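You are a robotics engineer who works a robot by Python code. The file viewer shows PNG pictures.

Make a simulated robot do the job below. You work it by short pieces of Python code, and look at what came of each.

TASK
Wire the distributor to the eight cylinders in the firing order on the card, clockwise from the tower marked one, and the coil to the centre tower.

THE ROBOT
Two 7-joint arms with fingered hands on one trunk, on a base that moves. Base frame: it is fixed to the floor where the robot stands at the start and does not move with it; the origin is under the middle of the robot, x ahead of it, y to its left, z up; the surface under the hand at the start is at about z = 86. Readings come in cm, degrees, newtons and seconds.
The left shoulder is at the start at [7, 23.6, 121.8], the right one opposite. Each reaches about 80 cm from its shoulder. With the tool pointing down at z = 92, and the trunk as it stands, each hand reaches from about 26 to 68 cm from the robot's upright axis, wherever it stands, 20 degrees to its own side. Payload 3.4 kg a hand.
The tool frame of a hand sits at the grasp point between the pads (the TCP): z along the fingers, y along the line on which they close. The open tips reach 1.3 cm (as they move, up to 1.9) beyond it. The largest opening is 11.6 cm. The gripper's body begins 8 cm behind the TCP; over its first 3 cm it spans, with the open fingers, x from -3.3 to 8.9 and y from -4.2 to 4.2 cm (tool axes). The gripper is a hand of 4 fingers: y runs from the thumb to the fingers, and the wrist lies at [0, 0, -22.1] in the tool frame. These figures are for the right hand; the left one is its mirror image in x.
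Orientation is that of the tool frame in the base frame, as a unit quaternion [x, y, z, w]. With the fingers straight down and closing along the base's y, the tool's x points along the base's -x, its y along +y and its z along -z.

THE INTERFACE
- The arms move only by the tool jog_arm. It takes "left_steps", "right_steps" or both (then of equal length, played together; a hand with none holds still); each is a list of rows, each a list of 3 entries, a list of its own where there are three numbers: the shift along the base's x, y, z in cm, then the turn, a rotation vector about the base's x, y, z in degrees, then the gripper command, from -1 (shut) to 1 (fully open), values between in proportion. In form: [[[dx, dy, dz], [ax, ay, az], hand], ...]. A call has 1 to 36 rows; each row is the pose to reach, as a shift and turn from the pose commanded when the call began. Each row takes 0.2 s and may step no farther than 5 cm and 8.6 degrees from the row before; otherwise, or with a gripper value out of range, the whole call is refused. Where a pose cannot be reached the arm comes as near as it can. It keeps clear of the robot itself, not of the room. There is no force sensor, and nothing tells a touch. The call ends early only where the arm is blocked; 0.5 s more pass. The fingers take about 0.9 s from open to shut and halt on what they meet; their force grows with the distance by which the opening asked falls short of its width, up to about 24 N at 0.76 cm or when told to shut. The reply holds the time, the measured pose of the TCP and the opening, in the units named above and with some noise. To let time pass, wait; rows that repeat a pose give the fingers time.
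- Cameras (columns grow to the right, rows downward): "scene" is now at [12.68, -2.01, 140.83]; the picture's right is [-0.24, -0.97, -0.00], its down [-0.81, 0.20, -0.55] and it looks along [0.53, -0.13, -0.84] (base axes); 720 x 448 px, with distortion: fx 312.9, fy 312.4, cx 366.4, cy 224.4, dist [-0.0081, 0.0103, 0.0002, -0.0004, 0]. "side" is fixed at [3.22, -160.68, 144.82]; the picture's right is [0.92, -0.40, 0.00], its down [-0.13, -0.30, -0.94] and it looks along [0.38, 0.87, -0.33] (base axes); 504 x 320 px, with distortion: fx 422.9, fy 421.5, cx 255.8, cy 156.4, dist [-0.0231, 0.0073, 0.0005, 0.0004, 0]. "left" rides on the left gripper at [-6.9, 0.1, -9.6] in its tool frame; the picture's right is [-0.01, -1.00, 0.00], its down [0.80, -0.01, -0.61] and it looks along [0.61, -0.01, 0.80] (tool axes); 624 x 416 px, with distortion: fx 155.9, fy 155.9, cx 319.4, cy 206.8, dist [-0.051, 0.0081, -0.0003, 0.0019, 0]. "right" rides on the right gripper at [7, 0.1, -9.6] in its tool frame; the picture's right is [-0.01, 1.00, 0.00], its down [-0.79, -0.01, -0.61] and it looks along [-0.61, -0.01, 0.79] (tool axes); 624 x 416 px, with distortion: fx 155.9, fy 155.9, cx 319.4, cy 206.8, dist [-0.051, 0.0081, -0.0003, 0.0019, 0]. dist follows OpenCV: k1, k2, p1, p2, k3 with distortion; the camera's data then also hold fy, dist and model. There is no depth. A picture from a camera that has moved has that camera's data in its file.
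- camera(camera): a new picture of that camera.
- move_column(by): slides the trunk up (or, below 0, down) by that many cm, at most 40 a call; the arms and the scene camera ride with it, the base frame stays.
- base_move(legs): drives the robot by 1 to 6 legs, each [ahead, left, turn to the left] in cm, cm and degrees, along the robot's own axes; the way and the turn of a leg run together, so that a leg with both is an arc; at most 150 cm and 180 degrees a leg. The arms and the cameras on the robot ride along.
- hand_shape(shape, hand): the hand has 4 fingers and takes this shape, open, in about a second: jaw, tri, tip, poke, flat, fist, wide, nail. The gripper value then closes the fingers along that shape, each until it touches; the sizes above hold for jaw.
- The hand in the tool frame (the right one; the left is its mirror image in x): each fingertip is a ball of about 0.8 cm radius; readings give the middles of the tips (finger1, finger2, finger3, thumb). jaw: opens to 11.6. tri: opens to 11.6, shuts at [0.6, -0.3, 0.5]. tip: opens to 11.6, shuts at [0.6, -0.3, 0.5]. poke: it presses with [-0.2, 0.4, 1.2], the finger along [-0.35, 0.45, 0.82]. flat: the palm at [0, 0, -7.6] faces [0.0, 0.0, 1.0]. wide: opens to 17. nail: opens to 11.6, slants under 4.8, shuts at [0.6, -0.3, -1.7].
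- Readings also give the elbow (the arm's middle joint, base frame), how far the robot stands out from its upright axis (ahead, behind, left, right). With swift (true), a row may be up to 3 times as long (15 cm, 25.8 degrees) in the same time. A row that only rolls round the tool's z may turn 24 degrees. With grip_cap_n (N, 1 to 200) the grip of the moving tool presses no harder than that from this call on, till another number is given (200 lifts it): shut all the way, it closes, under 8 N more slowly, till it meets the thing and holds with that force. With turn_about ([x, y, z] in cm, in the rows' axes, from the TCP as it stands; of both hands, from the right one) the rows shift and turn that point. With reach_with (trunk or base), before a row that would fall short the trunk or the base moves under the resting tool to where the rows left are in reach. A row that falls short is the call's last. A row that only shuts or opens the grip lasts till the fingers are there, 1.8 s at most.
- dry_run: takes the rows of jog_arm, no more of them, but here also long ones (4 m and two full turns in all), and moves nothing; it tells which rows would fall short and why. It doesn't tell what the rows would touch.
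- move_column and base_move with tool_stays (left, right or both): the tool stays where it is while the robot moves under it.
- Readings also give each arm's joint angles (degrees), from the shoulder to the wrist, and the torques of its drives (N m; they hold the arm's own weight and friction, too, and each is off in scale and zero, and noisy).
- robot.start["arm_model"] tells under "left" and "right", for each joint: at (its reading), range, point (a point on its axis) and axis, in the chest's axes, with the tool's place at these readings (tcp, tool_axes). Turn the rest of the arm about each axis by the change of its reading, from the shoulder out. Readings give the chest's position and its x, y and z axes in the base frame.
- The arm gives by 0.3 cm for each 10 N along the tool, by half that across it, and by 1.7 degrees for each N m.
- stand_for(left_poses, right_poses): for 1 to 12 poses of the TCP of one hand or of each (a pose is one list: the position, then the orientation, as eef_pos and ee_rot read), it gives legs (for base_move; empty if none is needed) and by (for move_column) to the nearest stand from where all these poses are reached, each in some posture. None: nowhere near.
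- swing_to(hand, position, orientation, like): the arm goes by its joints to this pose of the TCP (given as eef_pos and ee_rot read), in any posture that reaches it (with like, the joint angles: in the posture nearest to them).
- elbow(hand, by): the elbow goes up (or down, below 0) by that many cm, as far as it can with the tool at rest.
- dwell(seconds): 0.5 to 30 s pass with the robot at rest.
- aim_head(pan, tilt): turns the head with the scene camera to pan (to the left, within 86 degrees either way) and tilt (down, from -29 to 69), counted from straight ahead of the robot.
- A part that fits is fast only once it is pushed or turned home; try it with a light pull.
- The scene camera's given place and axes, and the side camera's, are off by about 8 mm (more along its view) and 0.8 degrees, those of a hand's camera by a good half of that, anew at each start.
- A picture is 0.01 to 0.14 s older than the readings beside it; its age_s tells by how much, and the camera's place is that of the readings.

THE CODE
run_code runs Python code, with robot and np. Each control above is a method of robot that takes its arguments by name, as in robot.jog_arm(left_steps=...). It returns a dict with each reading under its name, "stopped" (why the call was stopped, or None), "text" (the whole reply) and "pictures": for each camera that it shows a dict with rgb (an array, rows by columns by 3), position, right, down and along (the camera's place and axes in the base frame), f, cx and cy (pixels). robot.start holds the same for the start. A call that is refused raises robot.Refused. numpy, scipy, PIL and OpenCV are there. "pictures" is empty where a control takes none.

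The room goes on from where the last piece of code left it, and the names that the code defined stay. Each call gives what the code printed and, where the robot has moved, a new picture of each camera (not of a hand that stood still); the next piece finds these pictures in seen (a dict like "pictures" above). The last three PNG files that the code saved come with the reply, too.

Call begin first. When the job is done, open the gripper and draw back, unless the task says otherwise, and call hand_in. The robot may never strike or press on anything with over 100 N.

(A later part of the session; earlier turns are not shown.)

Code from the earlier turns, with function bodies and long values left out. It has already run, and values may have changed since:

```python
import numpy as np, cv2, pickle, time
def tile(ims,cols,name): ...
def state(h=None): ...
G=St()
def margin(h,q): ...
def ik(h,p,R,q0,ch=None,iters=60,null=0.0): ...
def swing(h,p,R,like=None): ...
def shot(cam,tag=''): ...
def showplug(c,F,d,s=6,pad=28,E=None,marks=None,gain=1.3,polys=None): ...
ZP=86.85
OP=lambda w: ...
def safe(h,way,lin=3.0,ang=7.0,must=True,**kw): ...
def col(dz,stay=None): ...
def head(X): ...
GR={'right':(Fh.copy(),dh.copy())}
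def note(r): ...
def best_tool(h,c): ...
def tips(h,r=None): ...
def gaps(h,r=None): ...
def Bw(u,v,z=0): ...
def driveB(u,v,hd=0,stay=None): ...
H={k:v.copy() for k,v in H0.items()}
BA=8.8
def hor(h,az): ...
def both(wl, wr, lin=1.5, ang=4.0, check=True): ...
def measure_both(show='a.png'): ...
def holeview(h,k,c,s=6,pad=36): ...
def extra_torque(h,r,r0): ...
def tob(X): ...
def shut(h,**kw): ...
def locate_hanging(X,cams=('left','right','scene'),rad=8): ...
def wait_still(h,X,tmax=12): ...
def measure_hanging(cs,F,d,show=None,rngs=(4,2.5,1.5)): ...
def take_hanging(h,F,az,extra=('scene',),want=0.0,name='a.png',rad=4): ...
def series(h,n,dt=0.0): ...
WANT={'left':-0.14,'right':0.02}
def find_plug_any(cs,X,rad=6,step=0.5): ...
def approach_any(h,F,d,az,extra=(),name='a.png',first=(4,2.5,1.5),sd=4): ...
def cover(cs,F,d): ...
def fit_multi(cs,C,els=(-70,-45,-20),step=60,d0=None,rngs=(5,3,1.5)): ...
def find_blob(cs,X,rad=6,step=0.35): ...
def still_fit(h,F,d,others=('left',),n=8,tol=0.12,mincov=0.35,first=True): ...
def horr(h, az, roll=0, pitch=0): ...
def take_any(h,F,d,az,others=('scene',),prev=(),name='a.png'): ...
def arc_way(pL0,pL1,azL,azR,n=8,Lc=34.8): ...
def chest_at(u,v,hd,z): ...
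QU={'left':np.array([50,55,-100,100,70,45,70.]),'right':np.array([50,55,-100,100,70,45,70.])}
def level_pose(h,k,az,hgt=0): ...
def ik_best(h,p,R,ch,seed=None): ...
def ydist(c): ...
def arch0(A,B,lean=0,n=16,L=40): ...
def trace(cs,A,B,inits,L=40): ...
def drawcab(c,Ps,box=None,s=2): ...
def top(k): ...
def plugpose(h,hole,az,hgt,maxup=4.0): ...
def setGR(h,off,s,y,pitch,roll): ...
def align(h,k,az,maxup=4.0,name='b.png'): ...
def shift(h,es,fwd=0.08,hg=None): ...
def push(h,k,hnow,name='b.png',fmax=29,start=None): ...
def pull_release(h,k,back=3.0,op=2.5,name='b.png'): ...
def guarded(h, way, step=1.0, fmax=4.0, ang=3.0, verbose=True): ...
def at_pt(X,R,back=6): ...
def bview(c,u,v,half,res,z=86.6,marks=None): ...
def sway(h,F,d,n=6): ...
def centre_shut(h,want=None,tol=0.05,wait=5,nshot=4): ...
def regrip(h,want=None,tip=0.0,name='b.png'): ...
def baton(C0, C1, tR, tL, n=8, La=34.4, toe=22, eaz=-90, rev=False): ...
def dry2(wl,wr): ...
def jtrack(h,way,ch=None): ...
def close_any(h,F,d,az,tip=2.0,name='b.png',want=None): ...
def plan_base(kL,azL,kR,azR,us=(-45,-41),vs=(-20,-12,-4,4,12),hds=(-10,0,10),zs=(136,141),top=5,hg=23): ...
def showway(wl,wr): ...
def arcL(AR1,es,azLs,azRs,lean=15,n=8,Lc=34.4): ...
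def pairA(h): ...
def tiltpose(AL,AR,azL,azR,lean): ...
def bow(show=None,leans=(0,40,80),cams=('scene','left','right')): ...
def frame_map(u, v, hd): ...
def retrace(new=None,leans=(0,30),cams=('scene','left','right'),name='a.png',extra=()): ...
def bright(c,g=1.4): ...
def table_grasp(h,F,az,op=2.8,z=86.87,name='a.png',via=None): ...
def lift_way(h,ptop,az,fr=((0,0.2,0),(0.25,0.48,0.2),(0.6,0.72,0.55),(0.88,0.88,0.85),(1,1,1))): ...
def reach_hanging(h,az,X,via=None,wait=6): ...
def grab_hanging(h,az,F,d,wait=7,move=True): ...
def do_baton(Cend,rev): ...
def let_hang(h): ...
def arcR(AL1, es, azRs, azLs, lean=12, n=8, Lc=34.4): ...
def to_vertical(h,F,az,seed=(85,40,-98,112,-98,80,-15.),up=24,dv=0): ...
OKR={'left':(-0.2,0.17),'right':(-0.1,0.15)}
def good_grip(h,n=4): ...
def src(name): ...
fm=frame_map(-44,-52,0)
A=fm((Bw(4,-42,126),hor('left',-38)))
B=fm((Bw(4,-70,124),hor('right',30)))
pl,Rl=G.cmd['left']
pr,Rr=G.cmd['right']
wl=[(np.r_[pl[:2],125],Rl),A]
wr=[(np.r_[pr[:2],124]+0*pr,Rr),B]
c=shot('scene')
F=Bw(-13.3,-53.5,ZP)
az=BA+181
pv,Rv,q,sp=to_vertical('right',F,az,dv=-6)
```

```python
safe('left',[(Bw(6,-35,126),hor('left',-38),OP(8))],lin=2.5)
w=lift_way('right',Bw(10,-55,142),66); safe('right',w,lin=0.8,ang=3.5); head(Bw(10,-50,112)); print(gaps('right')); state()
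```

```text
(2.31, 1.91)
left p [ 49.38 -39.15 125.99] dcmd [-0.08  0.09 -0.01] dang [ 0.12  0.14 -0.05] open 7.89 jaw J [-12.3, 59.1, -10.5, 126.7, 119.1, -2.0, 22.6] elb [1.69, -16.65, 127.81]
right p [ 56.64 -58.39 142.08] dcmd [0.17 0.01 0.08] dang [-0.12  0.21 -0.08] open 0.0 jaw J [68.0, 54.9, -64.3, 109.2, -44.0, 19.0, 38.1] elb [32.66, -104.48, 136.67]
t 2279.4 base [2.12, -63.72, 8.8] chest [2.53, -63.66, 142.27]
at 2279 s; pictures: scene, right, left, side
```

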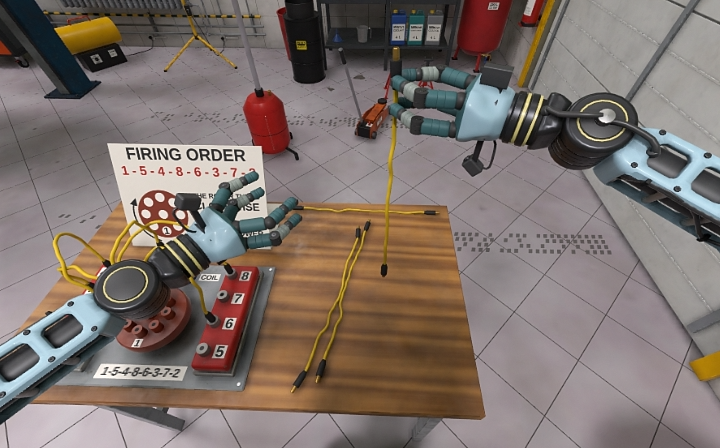

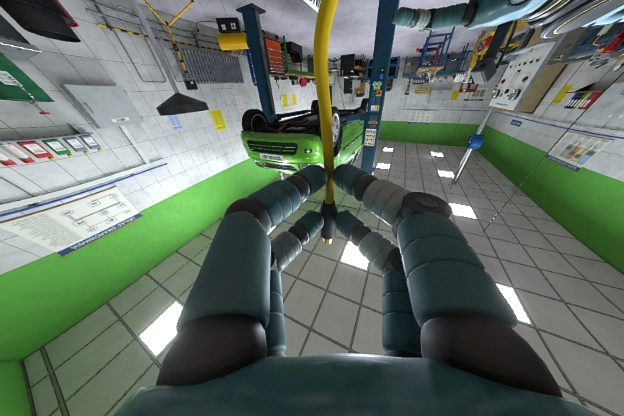

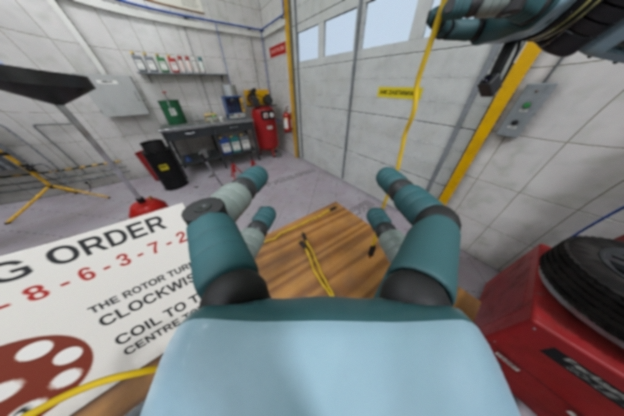

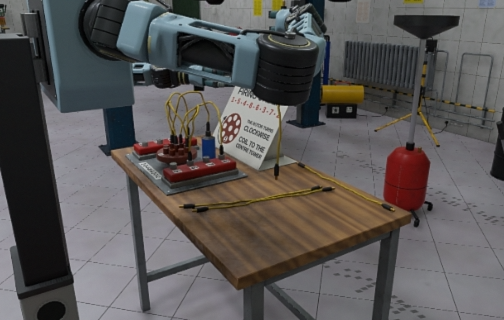

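```python
safe('left',[(Bw(4,-45,124),hor('left',-38),OP(8))],lin=2.5); note(robot.elbow(hand='left',by=6)); state()
F,d=reach_hanging('left',-38,Bw(10,-55,98.8)); state()
grab_hanging('left',-38,F,d)
print(good_grip('left'),gaps('left'),gaps('right')); state()
```

```text
left p [ 49.09 -49.38 123.8 ] dcmd [ 0.08  0.05 -0.2 ] dang [ 0.2   0.12 -0.13] open 7.89 jaw J [43.8, 64.4, -80.6, 129.8, 124.0, 31.9, 22.8] elb [12.35, -14.63, 131.9]
right p [ 56.63 -58.4  142.1 ] dcmd [ 0.16 -0.    0.1 ] dang [-0.11  0.33  0.03] open 0.0 jaw J [68.7, 55.1, -64.6, 109.4, -44.2, 18.8, 38.7] elb [32.49, -104.48, 136.7]
t 2286.6 base [2.12, -63.72, 8.8] chest [2.46, -63.72, 142.11]
  multi [ 56.33 -57.85  99.02] [-13.4 -86.7] cover [0.83 0.75] y 0.43
left p [ 48.25 -53.54 102.72] dcmd [ 0.07  0.22 -0.08] dang [ 0.04  0.16 -0.13] open 7.9 jaw J [30.4, 37.8, -91.3, 87.5, 82.5, 44.7, 53.9] elb [15.07, -23.04, 121.88]
right p [ 56.5  -58.46 141.82] dcmd [ 0.03 -0.06 -0.18] dang [-0.06  0.26 -0.15] open 0.0 jaw J [68.5, 55.0, -64.6, 109.4, -44.2, 18.8, 38.6] elb [32.75, -104.2, 136.65]
t 2295.8 base [2.12, -63.72, 8.8] chest [2.45, -63.76, 142.16]
  still 2 [ 56.14 -57.91  99.07] [-20.4 -88.6] cover [0.85 0.73]
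  pred off 0.16 s 1.94 y -0.21 pitch 88.0 roll 0.1 tip [ 5.18 -0.2   0.76]
  open [ 0.17  2.12 -0.21] spread 0.50 [90.4  0.8] ([79], 0.03)
  open [-0.06  2.2  -0.08] spread 0.14 [90.2  0.7] ([78], 0.05)
  open [-0.11  2.05  0.03] spread 0.04 [90.1  0.7] ([81], 0.03)
(2.37, 1.92) [-1.88  1.12  0.58  1.91  1.27  0.36  1.88 -1.1   0.42 -1.91 -0.8   0.62]
shut 2334.6 off -0.24 s 2.02 y -0.01 pitch 94.0 roll -0.8 tip [ 5.24 -0.06  0.01] (2.37, 1.92) 0.12
regrip want -0.04
  open [-0.14  2.02  0.04] spread 0.07 [89.9  0.9] ([81], 0.03)
  open [-0.03  2.09  0.02] spread 0.11 [89.5  0.8] ([79], 0.05)
(2.41, 1.85) [-1.9   0.97  0.63  1.9   1.1   0.52  1.89 -1.31  0.54 -1.78 -0.88  0.54]
shut 2348.3 off 0.17 s 2.23 y -0.14 pitch 95.4 roll -1.4 tip [ 5.48 -0.23  0.31] (2.41, 1.85) 0.07
True (2.41, 1.85) (2.32, 1.91)
left p [ 55.84 -57.81 102.95] dcmd [ 0.11  0.15 -0.09] dang [-0.05 -0.05 -0.29] open 0.0 jaw J [36.4, 24.1, -89.4, 72.0, 84.2, 38.7, 57.3] elb [19.65, -28.4, 121.13]
right p [ 56.51 -58.5  141.82] dcmd [ 0.04 -0.1  -0.18] dang [-0.06  0.26 -0.15] open 0.0 jaw J [68.5, 55.1, -64.6, 109.5, -44.2, 18.8, 38.5] elb [32.75, -104.2, 136.65]
t 2348.3 base [2.12, -63.72, 8.8] chest [2.57, -63.7, 142.18]
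at 2348 s; pictures: scene, left, side, a.png, b.png
```

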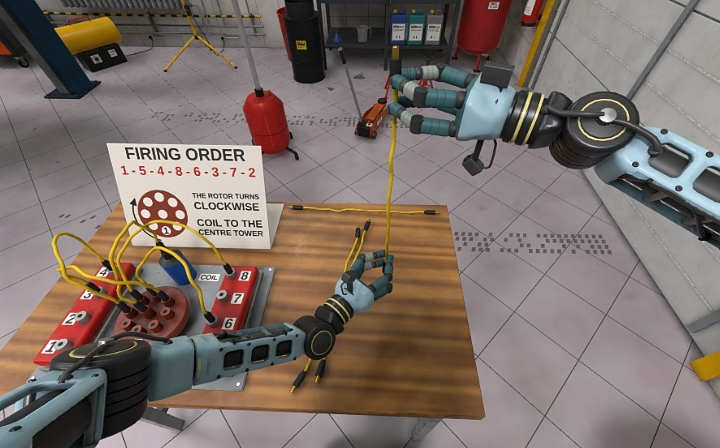

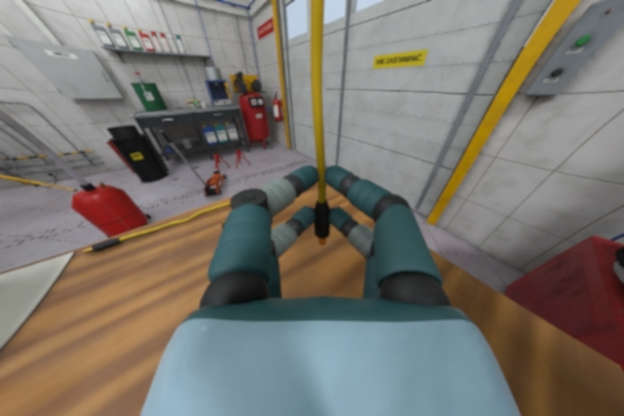

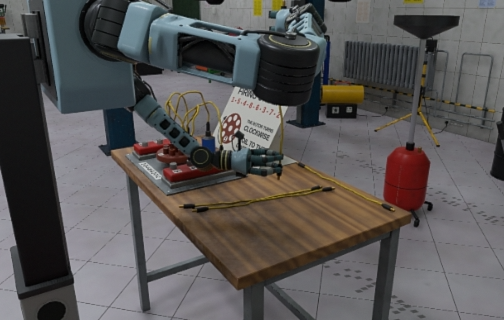

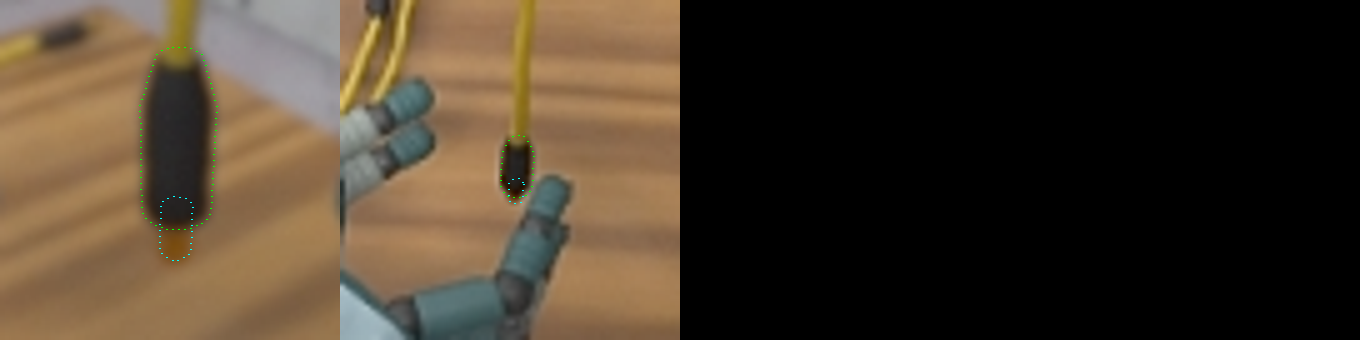

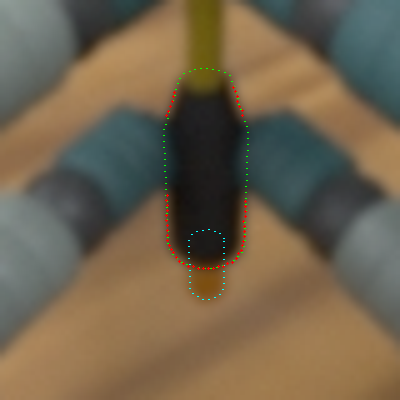

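```python
do_baton(Bw(10,-52,121.5),False)
head(Bw(10,-50,112))
F,d=let_hang('right')
note(robot.elbow(hand='right',by=8))
grab_hanging('right',30,F,d,wait=4)
WANT['right']=0.0
print(good_grip('right'), gaps('right'), gaps('left'))
state()
```

```text
(2.41, 1.82) (1.21, 1.91)
(2.41, 1.82) (1.12, 1.91)
left p [ 55.63 -54.92 140.51] dcmd [-0.05  0.17 -0.09] dang [ 0.12 -0.14  0.22] open 0.0 jaw J [99.2, 54.7, -102.9, 118.7, 141.7, 11.3, -139.4] elb [20.21, -16.17, 144.66]
right p [ 55.59 -55.68 102.36] dcmd [-0.05  0.05 -0.04] dang [-0.1   0.05 -0.09] open 0.0 jaw J [3.5, 8.3, -35.9, 72.7, 17.0, 19.4, 82.6] elb [16.81, -87.76, 115.16]
t 2362.0 base [2.12, -63.72, 8.8] chest [2.52, -63.57, 142.11]
  multi [ 56.57 -55.51  97.2 ] [-144.2  -78.5] cover [0.69 0.26] y 0.61
  still 2 [ 55.85 -55.68  97.3 ] [-150.6  -85.1] cover [0.62 0.79]
  pred off -0.04 s 2.09 y -0.11 pitch -87.9 roll 0.1 tip [-5.34 -0.1   0.57]
  open [-0.17  1.92 -0.12] spread 0.01 [-87.    0.4] ([76], 0.04)
  open [ 0.    2.12 -0.02] spread 0.01 [-87.2   0.4] ([70], 0.04)
  open [ 0.09  2.12 -0.02] spread 0.01 [-87.3   0.5] ([73], 0.05)
(2.58, 1.71) [ 1.91  1.16  0.43 -1.88  1.64  0.43 -1.91 -0.94  0.41  1.73 -0.55  0.52]
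shut 2402.2 off -0.10 s 2.22 y 0.54 pitch -82.7 roll -9.2 tip [-5.41 -0.03  0.83] (2.58, 1.71) 0.1
True (2.58, 1.71) (2.41, 1.82)
left p [ 55.63 -54.96 140.48] dcmd [-0.05  0.13 -0.12] dang [ 0.04 -0.11  0.14] open 0.0 jaw J [99.2, 54.7, -103.0, 118.8, 141.8, 11.4, -139.4] elb [20.25, -16.42, 144.17]
right p [ 55.49 -55.89 101.44] dcmd [-0.05 -0.05 -0.07] dang [-0.03  0.22  0.05] open 0.18 jaw J [43.4, 26.0, -100.8, 78.0, 110.3, 45.7, 43.8] elb [31.09, -92.78, 123.27]
t 2402.2 base [2.12, -63.72, 8.8] chest [2.61, -63.8, 142.17]
at 2402 s; pictures: scene, right, left, side, a.png, b.png
```

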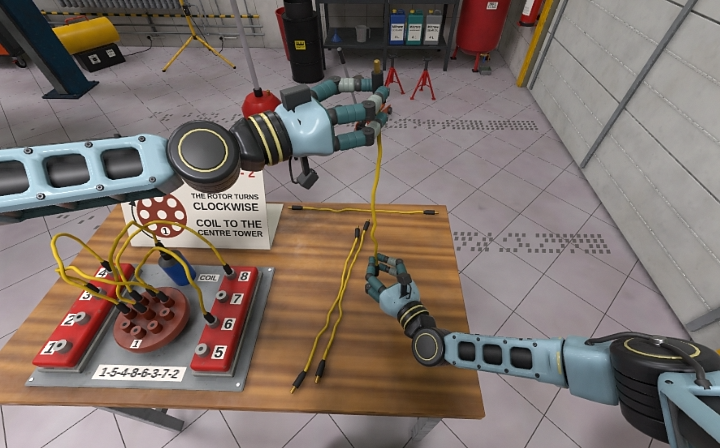

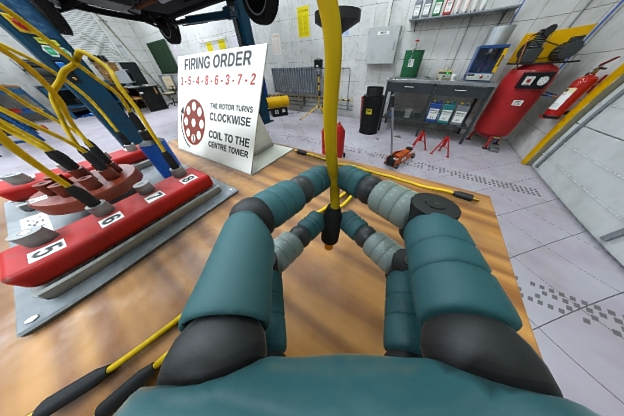

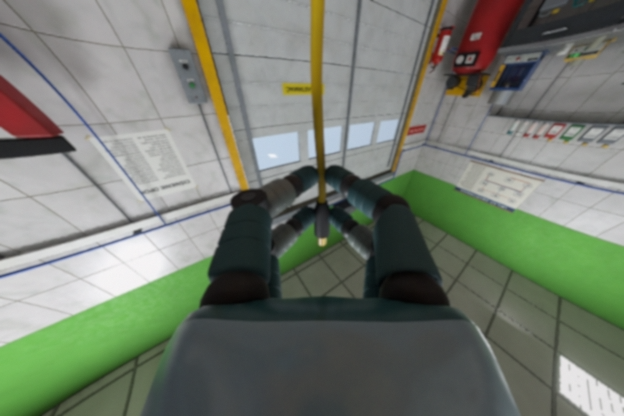

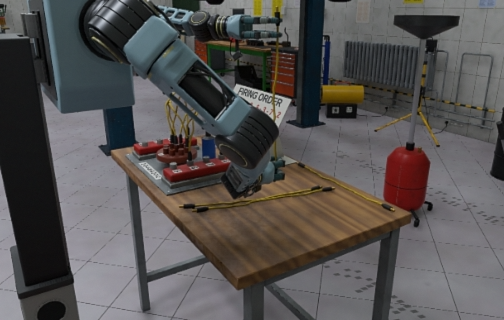

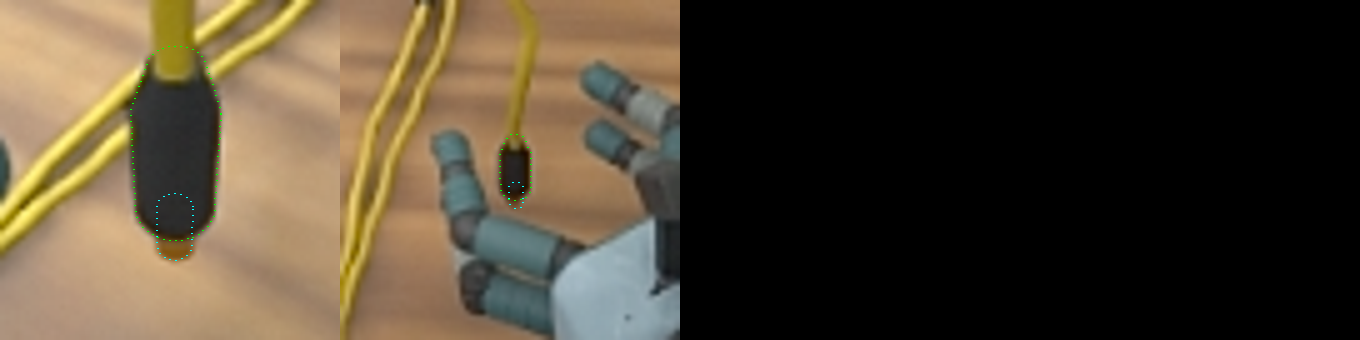

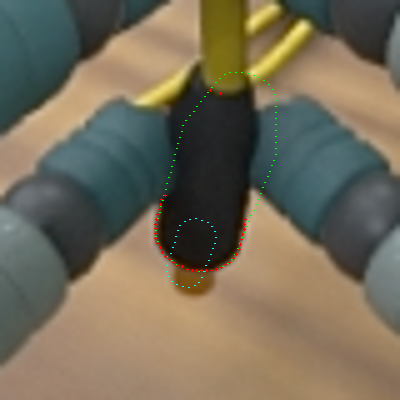

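```python
regrip('right',0.02,tip=-4)
print(gaps('right'))
```

```text
open [0.09 2.09 0.04] spread 0.01 [-91.7   0.1] ([75], 0.07)
  open [ 0.06  2.14 -0.06] spread 0.01 [-92.6   0.1] ([71], 0.03)
(2.39, 1.87) [ 2.    1.07  0.54 -1.89  1.42  0.36 -1.84 -0.97  0.43  1.78 -0.8   0.56]
shut 2416.9 off -0.10 s 2.08 y 0.17 pitch -93.1 roll -1.2 tip [-5.32  0.1   0.19] (2.39, 1.87) 0.06
(2.39, 1.87)
at 2417 s; pictures: scene, right, side, b.png
```

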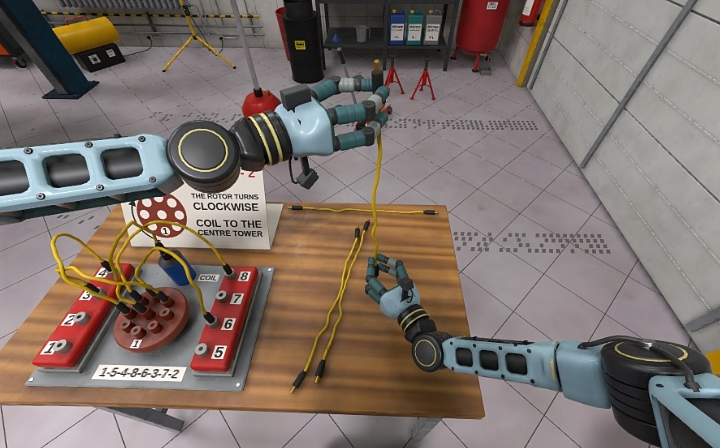

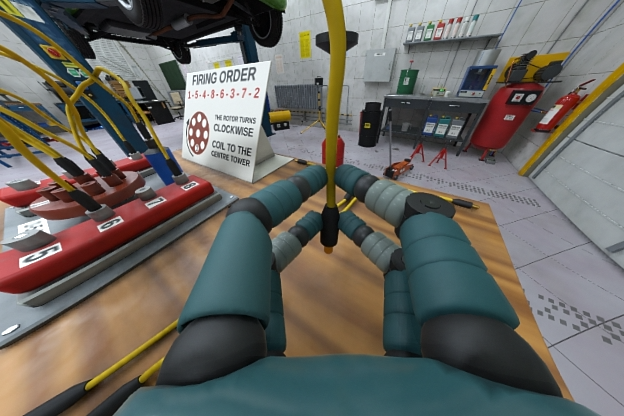

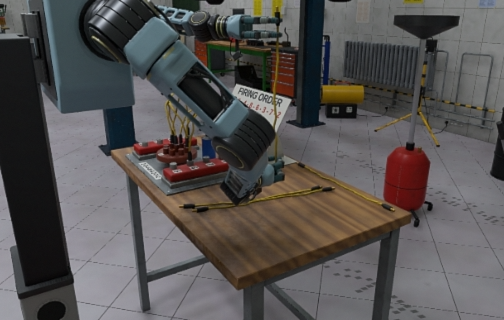

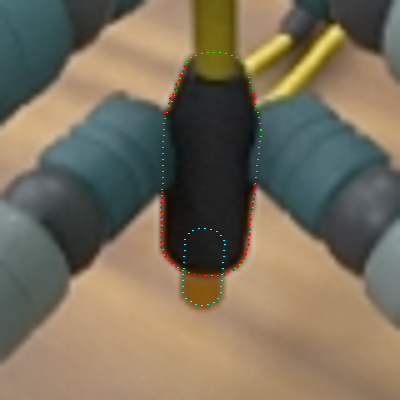

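```python
wl,wr=arcL(Bw(11,-63,121),(35,65,100),(-55,-42,-30,-30,-30),(30,60))
both(wl[:5],wr[:5],lin=1.2,ang=4); print(gaps('left'),gaps('right'))
both(wl[5:],wr[5:],lin=1.2,ang=4); print(gaps('left'),gaps('right'))
measure_both(); P=bow('a.png'); state()
plan_base('T7',0,'c7',85,us=(-47,-43),vs=(-16,-22,-28),hds=(10,20,30),zs=(136,))
stand=(-46,-22,20)
for zc,AL,AR in((142,Bw(-2,-6,126),Bw(10,-24,126)),(142,Bw(-7,-7,122),Bw(8,-24,122)),(136,Bw(-7,-7,110),Bw(8,-24,110)),(136,Bw(-7,-6,105),Bw(6,-22,104)),(136,Bw(0,-4.4,101),Bw(5.2,-15.3,100))):
    a,b=tiltpose(AL,AR,0,85,0); ch=chest_at(*stand,zc)
    for h,w in(('left',a),('right',b)):
        q,e=ik(h,*w,QU[h],ch,iters=30,null=0.4); print(h,q.round(),round(e,2),margin(h,q).min().round())
```

```text
(2.41, 1.82) (2.39, 1.87)
(2.41, 1.86) (2.39, 1.87)
left own   off 0.28 s 2.26 y -0.14 pitch 97.6 roll -1.0 tip [ 5.52 -0.2   0.28] (2.41, 1.86)
left multi off 0.35 s 2.22 y -0.14 pitch 101.0 roll -0.9 tip [ 5.47 -0.19  0.14] ([50, 24, 14], 0.2)
right own   off 0.09 s 2.20 y 0.20 pitch -96.0 roll -0.8 tip [-5.44  0.15  0.19] (2.39, 1.87)
right multi off -0.11 s 2.09 y 0.18 pitch -92.6 roll -0.6 tip [-5.33  0.14  0.21] ([62, 38, 18], 0.13)
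bow lean 13 height 10.3 out 2.5 cost 1.6
left p [ 50.68 -45.23 119.14] dcmd [-0.04  0.17 -0.12] dang [-0.23 -0.04 -0.22] open 0.0 jaw J [24.8, 62.5, -59.5, 127.0, 150.5, 28.1, 5.1] elb [9.61, -15.34, 129.27]
right p [ 57.97 -66.68 119.25] dcmd [-0.08  0.07  0.01] dang [-0.29  0.32 -0.06] open 0.13 jaw J [92.6, 56.1, -128.3, 98.3, 49.2, 30.9, 130.9] elb [32.6, -104.64, 141.09]
t 2429.1 base [2.12, -63.72, 8.8] chest [2.54, -63.66, 142.21]
22 -43 -28 30 136 [ 30.  29. -88.  88.  99.  47.  36.] [  48.   50. -107.   79.   52.   52.   97.]
22 -47 -28 20 136 [ 30.  34. -85.  88. 103.  52.  36.] [  54.   32. -111.   58.   44.   55.  113.]
21 -47 -22 20 136 [ 27.  26. -85.  87. 104.  55.  29.] [  54.   40. -111.   62.   41.   59.  114.]
20 -47 -16 10 136 [ 23.  26. -84.  90. 107.  65.  23.] [  56.   31. -114.   49.   34.   67.  123.]
18 -47 -28 30 136 [ 33.  23. -87.  80.  99.  44.  38.] [  51.   47. -108.   70.   49.   55.  105.]
left [ 37.  37. -81. 128. 134.  66.  -6.] 0.0 16.0
right [  79.   73. -110.   93.   23.   50.  140.] 0.0 32.0
left [ 27.  39. -86. 129. 121.  67.  -2.] 0.0 15.0
right [  73.   72. -110.   93.   26.   51.  132.] 0.0 37.0
left [ 23.  37. -87. 118. 112.  64.   8.] 0.0 26.0
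right [  65.   64. -110.   83.   30.   57.  125.] 0.0 37.0
left [ 21.  36. -88. 108. 105.  62.  18.] 0.0 36.0
right [  57.   56. -110.   75.   35.   59.  117.] 0.0 37.0
left [ 25.  27. -84.  89. 104.  55.  28.] 0.0 50.0
right [  53.   42. -109.   65.   40.   57.  113.] 0.0 38.0
at 2429 s; pictures: scene, right, left, side, a.png
```

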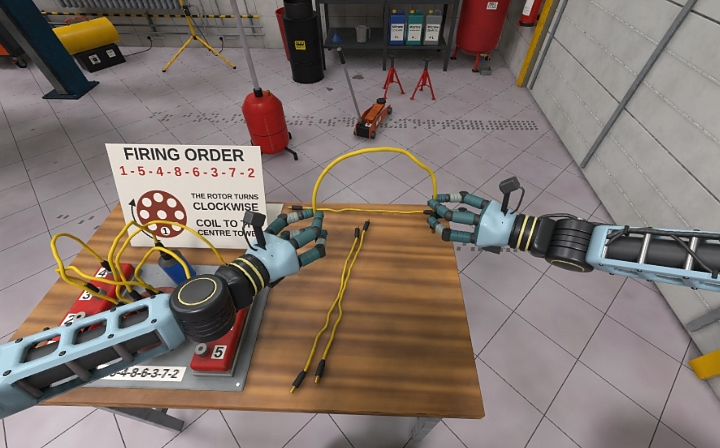

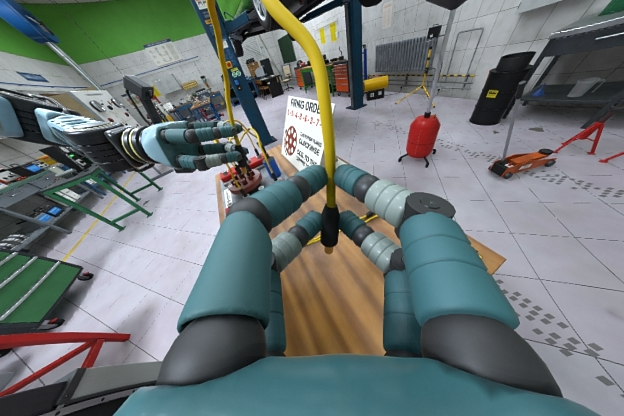

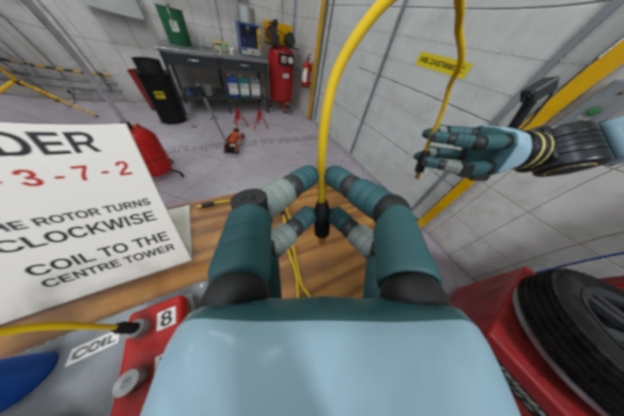

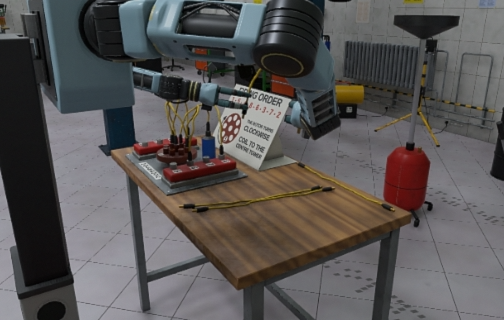

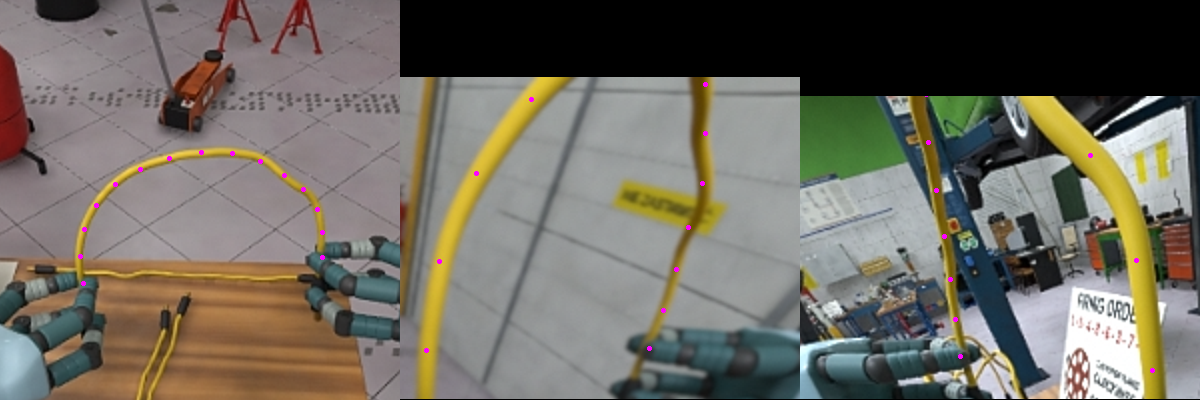

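```python
print(OKR, WANT)
cs=[shot('left'),shot('right'),shot('scene')]
p,R=best_tool('left',cs[0]); Fw=p+R.apply(GR['left'][0]); dw=R.apply(GR['left'][1])
tile([showplug(c,Fw,dw,7,50,gain=1.4) for c in cs],3,'a.png')
measure_both(); print(tips('left'))
```

```text
{'left': (-0.2, 0.17), 'right': (-0.1, 0.15)} {'left': -0.09, 'right': 0.0}
left own   off 0.29 s 2.29 y -0.15 pitch 96.7 roll -0.8 tip [ 5.55 -0.2   0.34] (2.41, 1.86)
left multi off 0.35 s 2.24 y -0.14 pitch 100.3 roll -0.9 tip [ 5.49 -0.2   0.18] ([52, 24, 13], 0.22)
right own   off 0.09 s 2.20 y 0.20 pitch -96.1 roll -0.8 tip [-5.44  0.15  0.19] (2.39, 1.87)
right multi off -0.12 s 2.08 y 0.18 pitch -92.3 roll -0.6 tip [-5.33  0.14  0.22] ([62, 38, 17], 0.14)
[[-1.9   0.97  0.63]
 [ 1.9   1.1   0.52]
 [ 1.89 -1.31  0.54]
 [-1.8  -0.89  0.58]]
at 2429 s; pictures: a.png
```

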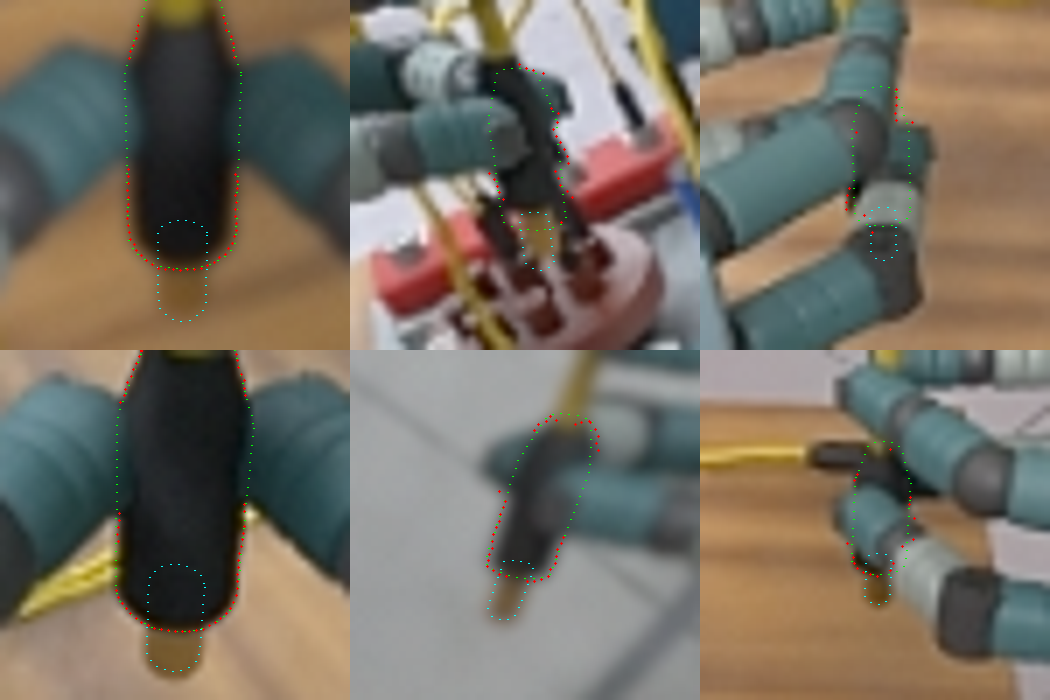

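```python
fm=frame_map(*stand)
a,b=tiltpose(Bw(-2,-6,126),Bw(10,-24,126),0,85,3)
A,B=fm(a),fm(b); print(dry2([A],[B]))
both([A],[B],lin=1.2,ang=3); print(gaps('left'),gaps('right'))
measure_both()
driveB(*stand); head(Bw(2,-10,102)); state()
print(tob(pairA('left')),tob(pairA('right')))
P=bow('b.png')
```

```text
every row is in reach
left 
(2.41, 1.86) (2.39, 1.87)
left own   off 0.35 s 2.29 y -0.14 pitch 98.7 roll -0.8 tip [ 5.55 -0.19  0.28] (2.41, 1.86)
left multi off 0.12 s 2.17 y -0.14 pitch 94.7 roll -0.9 tip [ 5.41 -0.19  0.31] ([58, 36, 16], 0.21)
right own   off 0.08 s 2.19 y 0.20 pitch -96.4 roll -0.9 tip [-5.42  0.14  0.17] (2.39, 1.87)
right multi off -0.05 s 2.10 y 0.19 pitch -94.3 roll -0.7 tip [-5.34  0.15  0.17] ([61, 36, 25], 0.13)
resync left [-0.02  0.5  -0.1 ]
resync right [0.11 0.42 0.17]
left p [ 36.68 -12.09 124.  ] dcmd [-0.01 -0.28 -0.02] dang [ 0.08  0.   -0.24] open 0.0 jaw J [22.7, 35.1, -68.6, 130.9, 135.6, 59.7, -15.1] elb [-6.06, 6.71, 120.37]
right p [ 51.76 -28.62 124.26] dcmd [-0.01 -0.21 -0.03] dang [ 0.17  0.06 -0.06] open 0.13 jaw J [95.6, 72.5, -128.0, 96.5, 27.9, 49.2, 139.2] elb [34.92, -69.17, 141.5]
t 2436.3 base [-4.01, -34.29, 28.2] chest [-3.43, -34.24, 142.18]
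[ -1.85  -5.88 125.89] [ 10.08 -24.12 126.17]
bow lean -2 height 10.7 out -0.3 cost 1.5
at 2436 s; pictures: scene, right, left, side, a.png, b.png
```

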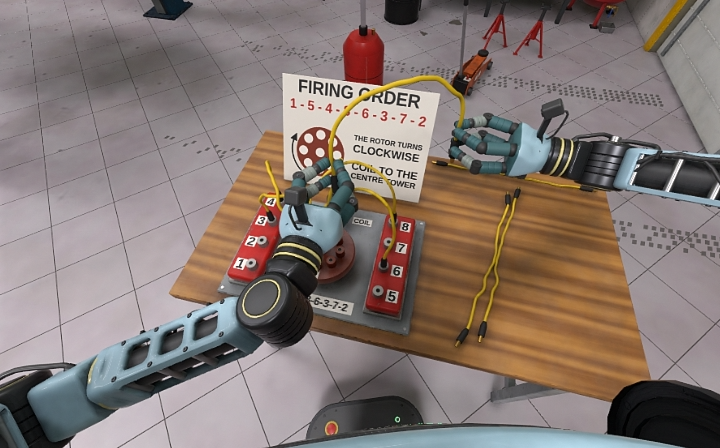

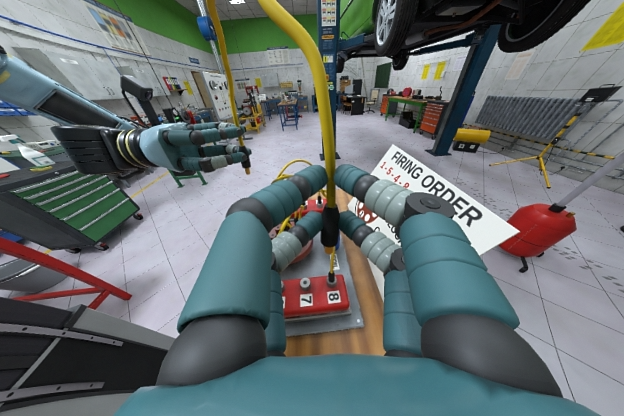

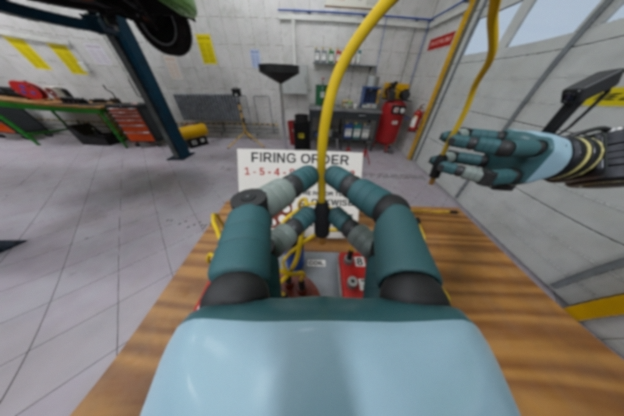

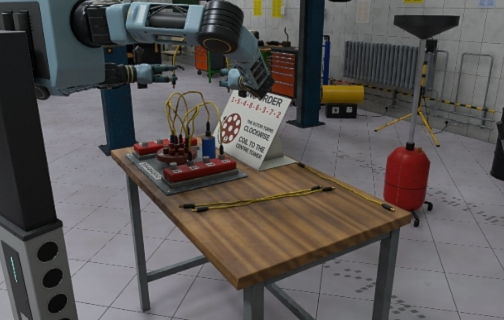

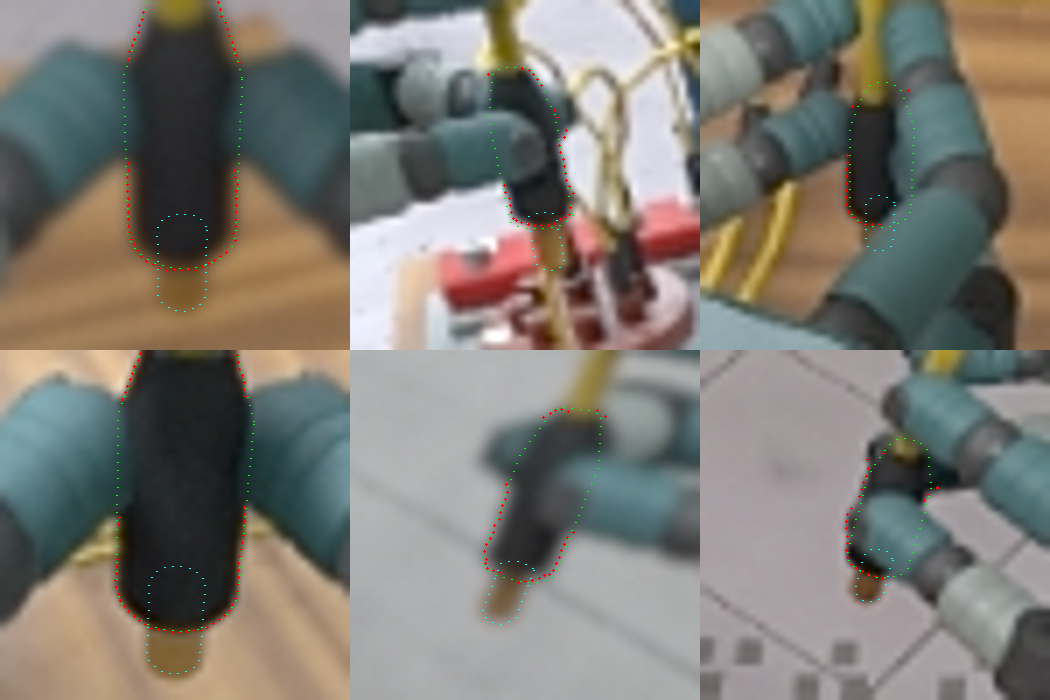

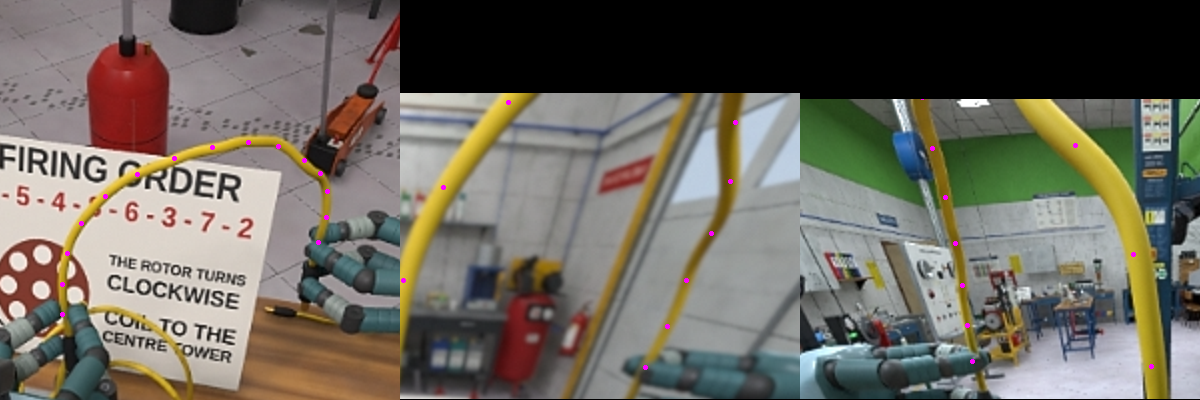

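```python
setGR('left',0.14,2.17,-0.14,95.0,-0.9); setGR('right',-0.05,2.10,0.19,-94.3,-0.7)
a,b=tiltpose(Bw(-7,-6.5,122),Bw(7.5,-23,122),0,85,0); both([a],[b],lin=1.2,ang=3)
col(-6); note(robot.elbow(hand='left',by=5))
a,b=tiltpose(Bw(-7,-6.5,108),Bw(7,-23,108),0,85,0); both([a],[b],lin=1.2,ang=3)
head(Bw(2,-10,100)); state(); print(gaps('left'),gaps('right'))
P=bow(); print(' '.join('%d,%d,%d'%tuple(tob(x).round()) for x in P))
retrace()
```

```text
left off 0.14 s 2.17 y -0.14 pitch 95.0 roll -0.9 tip [ 5.42 -0.2   0.31]
right off -0.05 s 2.10 y 0.19 pitch -94.3 roll -0.7 tip [-5.34  0.15  0.17]
left p [ 31.75 -13.34 106.08] dcmd [-0.03 -0.2  -0.02] dang [-0.17  0.15 -0.36] open 0.0 jaw J [35.4, 37.2, -102.2, 115.5, 113.9, 73.5, 16.2] elb [-3.94, 8.79, 116.85]
right p [ 48.6  -27.76 106.08] dcmd [-0.04 -0.05 -0.02] dang [ 0.05  0.17 -0.08] open 0.13 jaw J [69.5, 60.4, -120.7, 83.1, 38.4, 58.2, 117.3] elb [36.87, -65.04, 129.15]
t 2443.5 base [-4.01, -34.29, 28.2] chest [-3.39, -34.21, 136.28]
(2.41, 1.86) (2.39, 1.87)
bow lean -4 height 10.7 out -0.8 cost 1.8
-7,-6,108 -7,-7,110 -6,-7,113 -5,-8,115 -4,-9,117 -3,-11,118 -2,-14,119 -1,-16,119 1,-17,119 3,-19,118 5,-20,116 6,-21,115 6,-23,113 7,-23,111 7,-23,108
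e 5.7 5,0,101 5,0,103 5,-1,105 6,-3,107 7,-5,108 7,-7,110 6,-9,112 5,-11,112 4,-13,112 3,-15,111 1,-16,110 0,-17,108 0,-17,105 -1,-16,103 -1,-16,100
d 8.3 4,3,101 5,3,103 6,3,105 7,3,107 9,1,108 11,0,110 12,-2,111 13,-4,111 14,-7,111 14,-8,109 14,-8,106 14,-8,104 13,-10,102 13,-12,101 12,-14,100
i 3.1 -1,0,102 -1,0,104 0,-1,106 0,-2,109 0,-3,111 0,-4,113 2,-4,115 4,-4,116 7,-4,116 9,-3,115 10,-3,114 12,-2,111 13,-1,109 14,0,107 14,0,105
f 4.6 5,16,100 5,16,103 4,15,105 3,13,107 2,12,108 1,10,110 1,8,111 1,5,111 0,3,111 -1,1,111 -1,-2,110 0,-3,108 1,-4,106 2,-4,103 3,-3,101
c 1.5 12,15,100 12,15,102 12,15,105 11,15,107 10,14,110 9,13,111 7,12,113 5,11,113 3,9,113 2,8,112 0,7,110 -1,6,108 -1,5,106 -1,5,103 0,5,101
at 2444 s; pictures: scene, right, left, side, a.png
```

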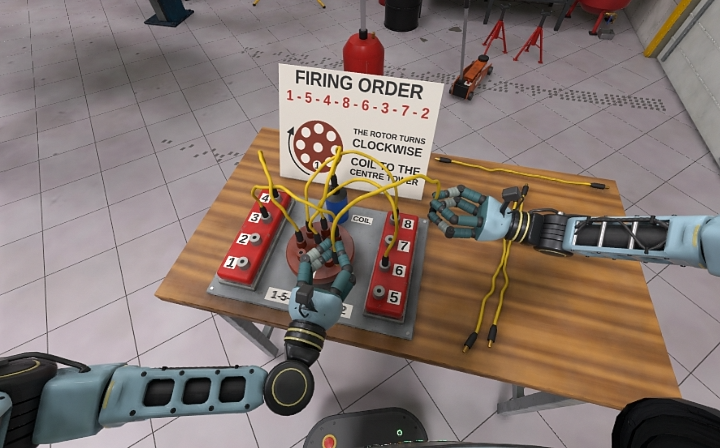

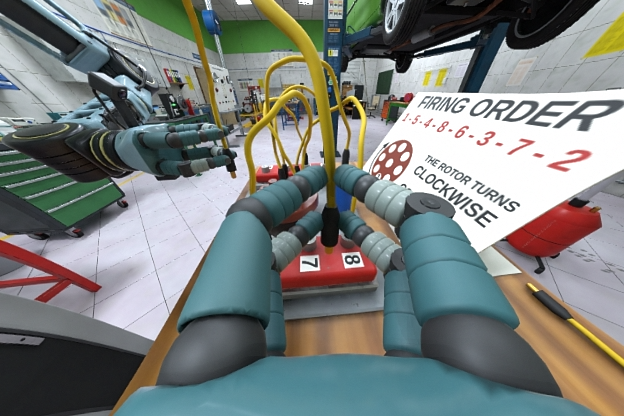

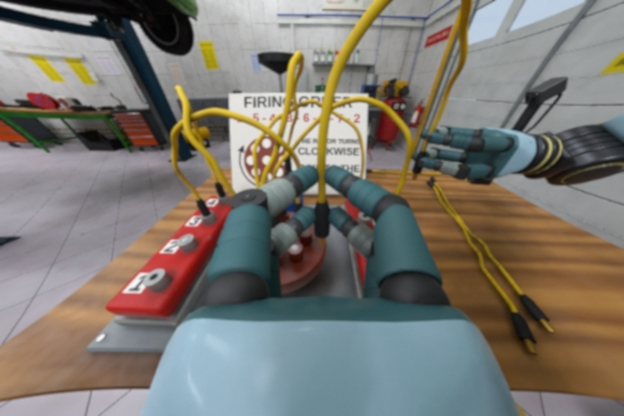

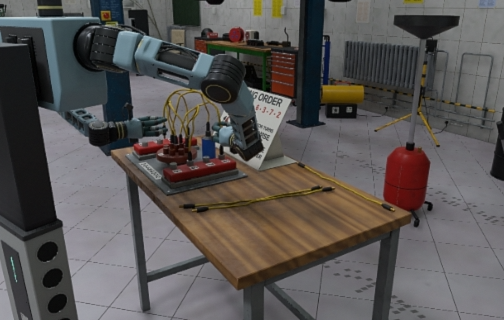

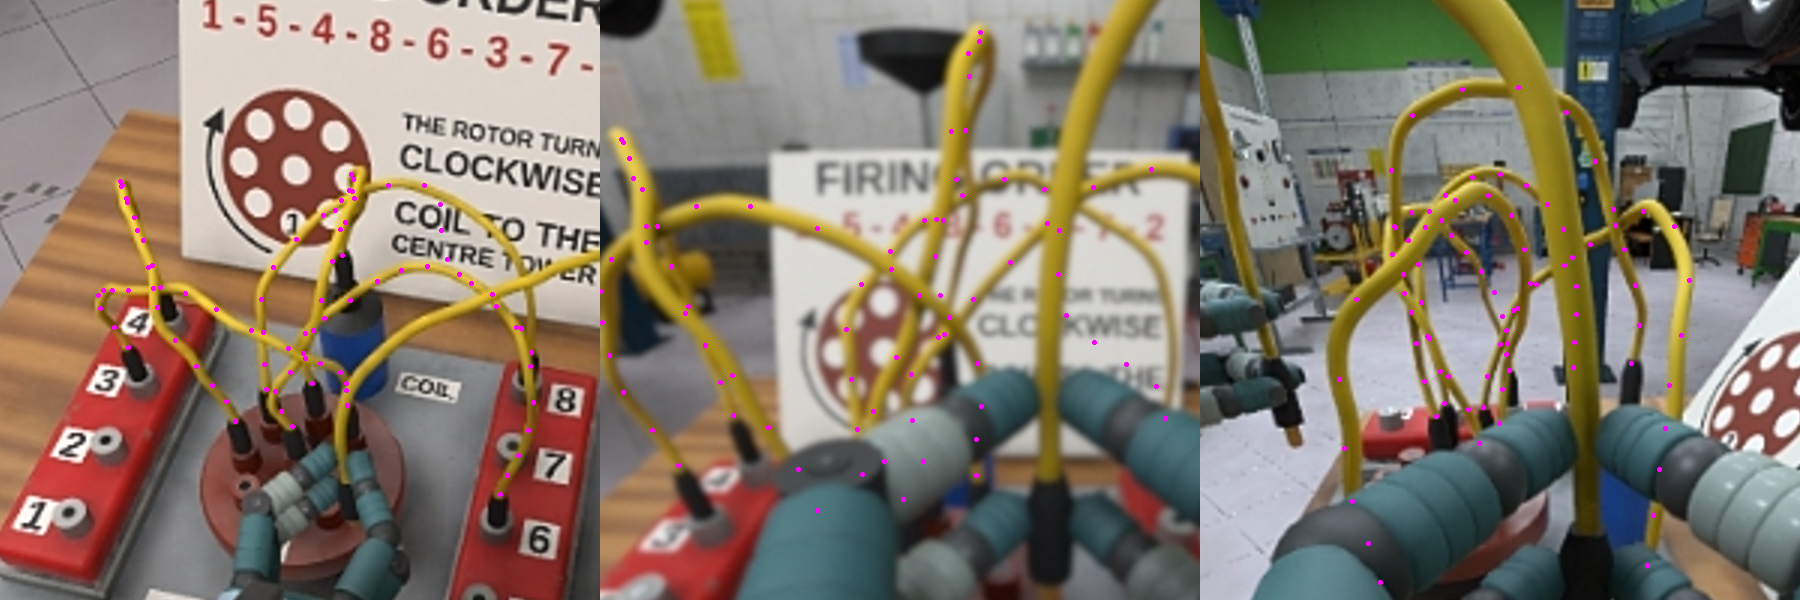

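```python
D=lambda du,dv,dz=0: Bw(du,dv,dz)-Bw(0,0,0)
a=plugpose('left',H['T7']+D(-5.5,-1),0,4.0,0.5); b=plugpose('right',H['c7']+D(1,-5.5),85,5.5,0.5)
both([a],[b],lin=0.9,ang=3)
a=plugpose('left',H['T7'],0,4.2,0.5)
print(guarded('left',[(a[0],a[1],G.grip['left'])],step=0.8,fmax=4)); print(gaps('left'))
es,em,dz,c=align('left','T7',0,0.5); print(es,em,dz); state()
holeview('left','T7',c,6,40).save('b.png')
```

```text
guard ok [0.6, 1.0, 0.9, 0.3, 1.3, 2.3]
True
(2.41, 1.86)
  left T7 fwd/left seen [-0.3  -0.02] sd [0.02 0.03] 5 map [-0.05  0.03] sd [0.07 0.07] dz -0.08
[-0.29 -0.07] [-0.05  0.02] -0.08029916615070709
left p [ 38.43 -10.   101.98] dcmd [ 0.   -0.13 -0.03] dang [-0.11 -0.15  0.13] open 0.0 jaw J [38.7, 30.6, -99.4, 96.5, 114.5, 65.8, 26.6] elb [-0.77, 6.93, 116.45]
right p [ 47.11 -25.43 103.31] dcmd [-0.15  0.   -0.12] dang [-0.01  0.05  0.04] open 0.13 jaw J [64.1, 54.9, -118.6, 79.7, 41.4, 58.0, 112.1] elb [36.94, -62.58, 127.08]
t 2453.5 base [-4.01, -34.29, 28.2] chest [-3.35, -34.2, 136.26]
at 2454 s; pictures: scene, right, left, side, b.png
```

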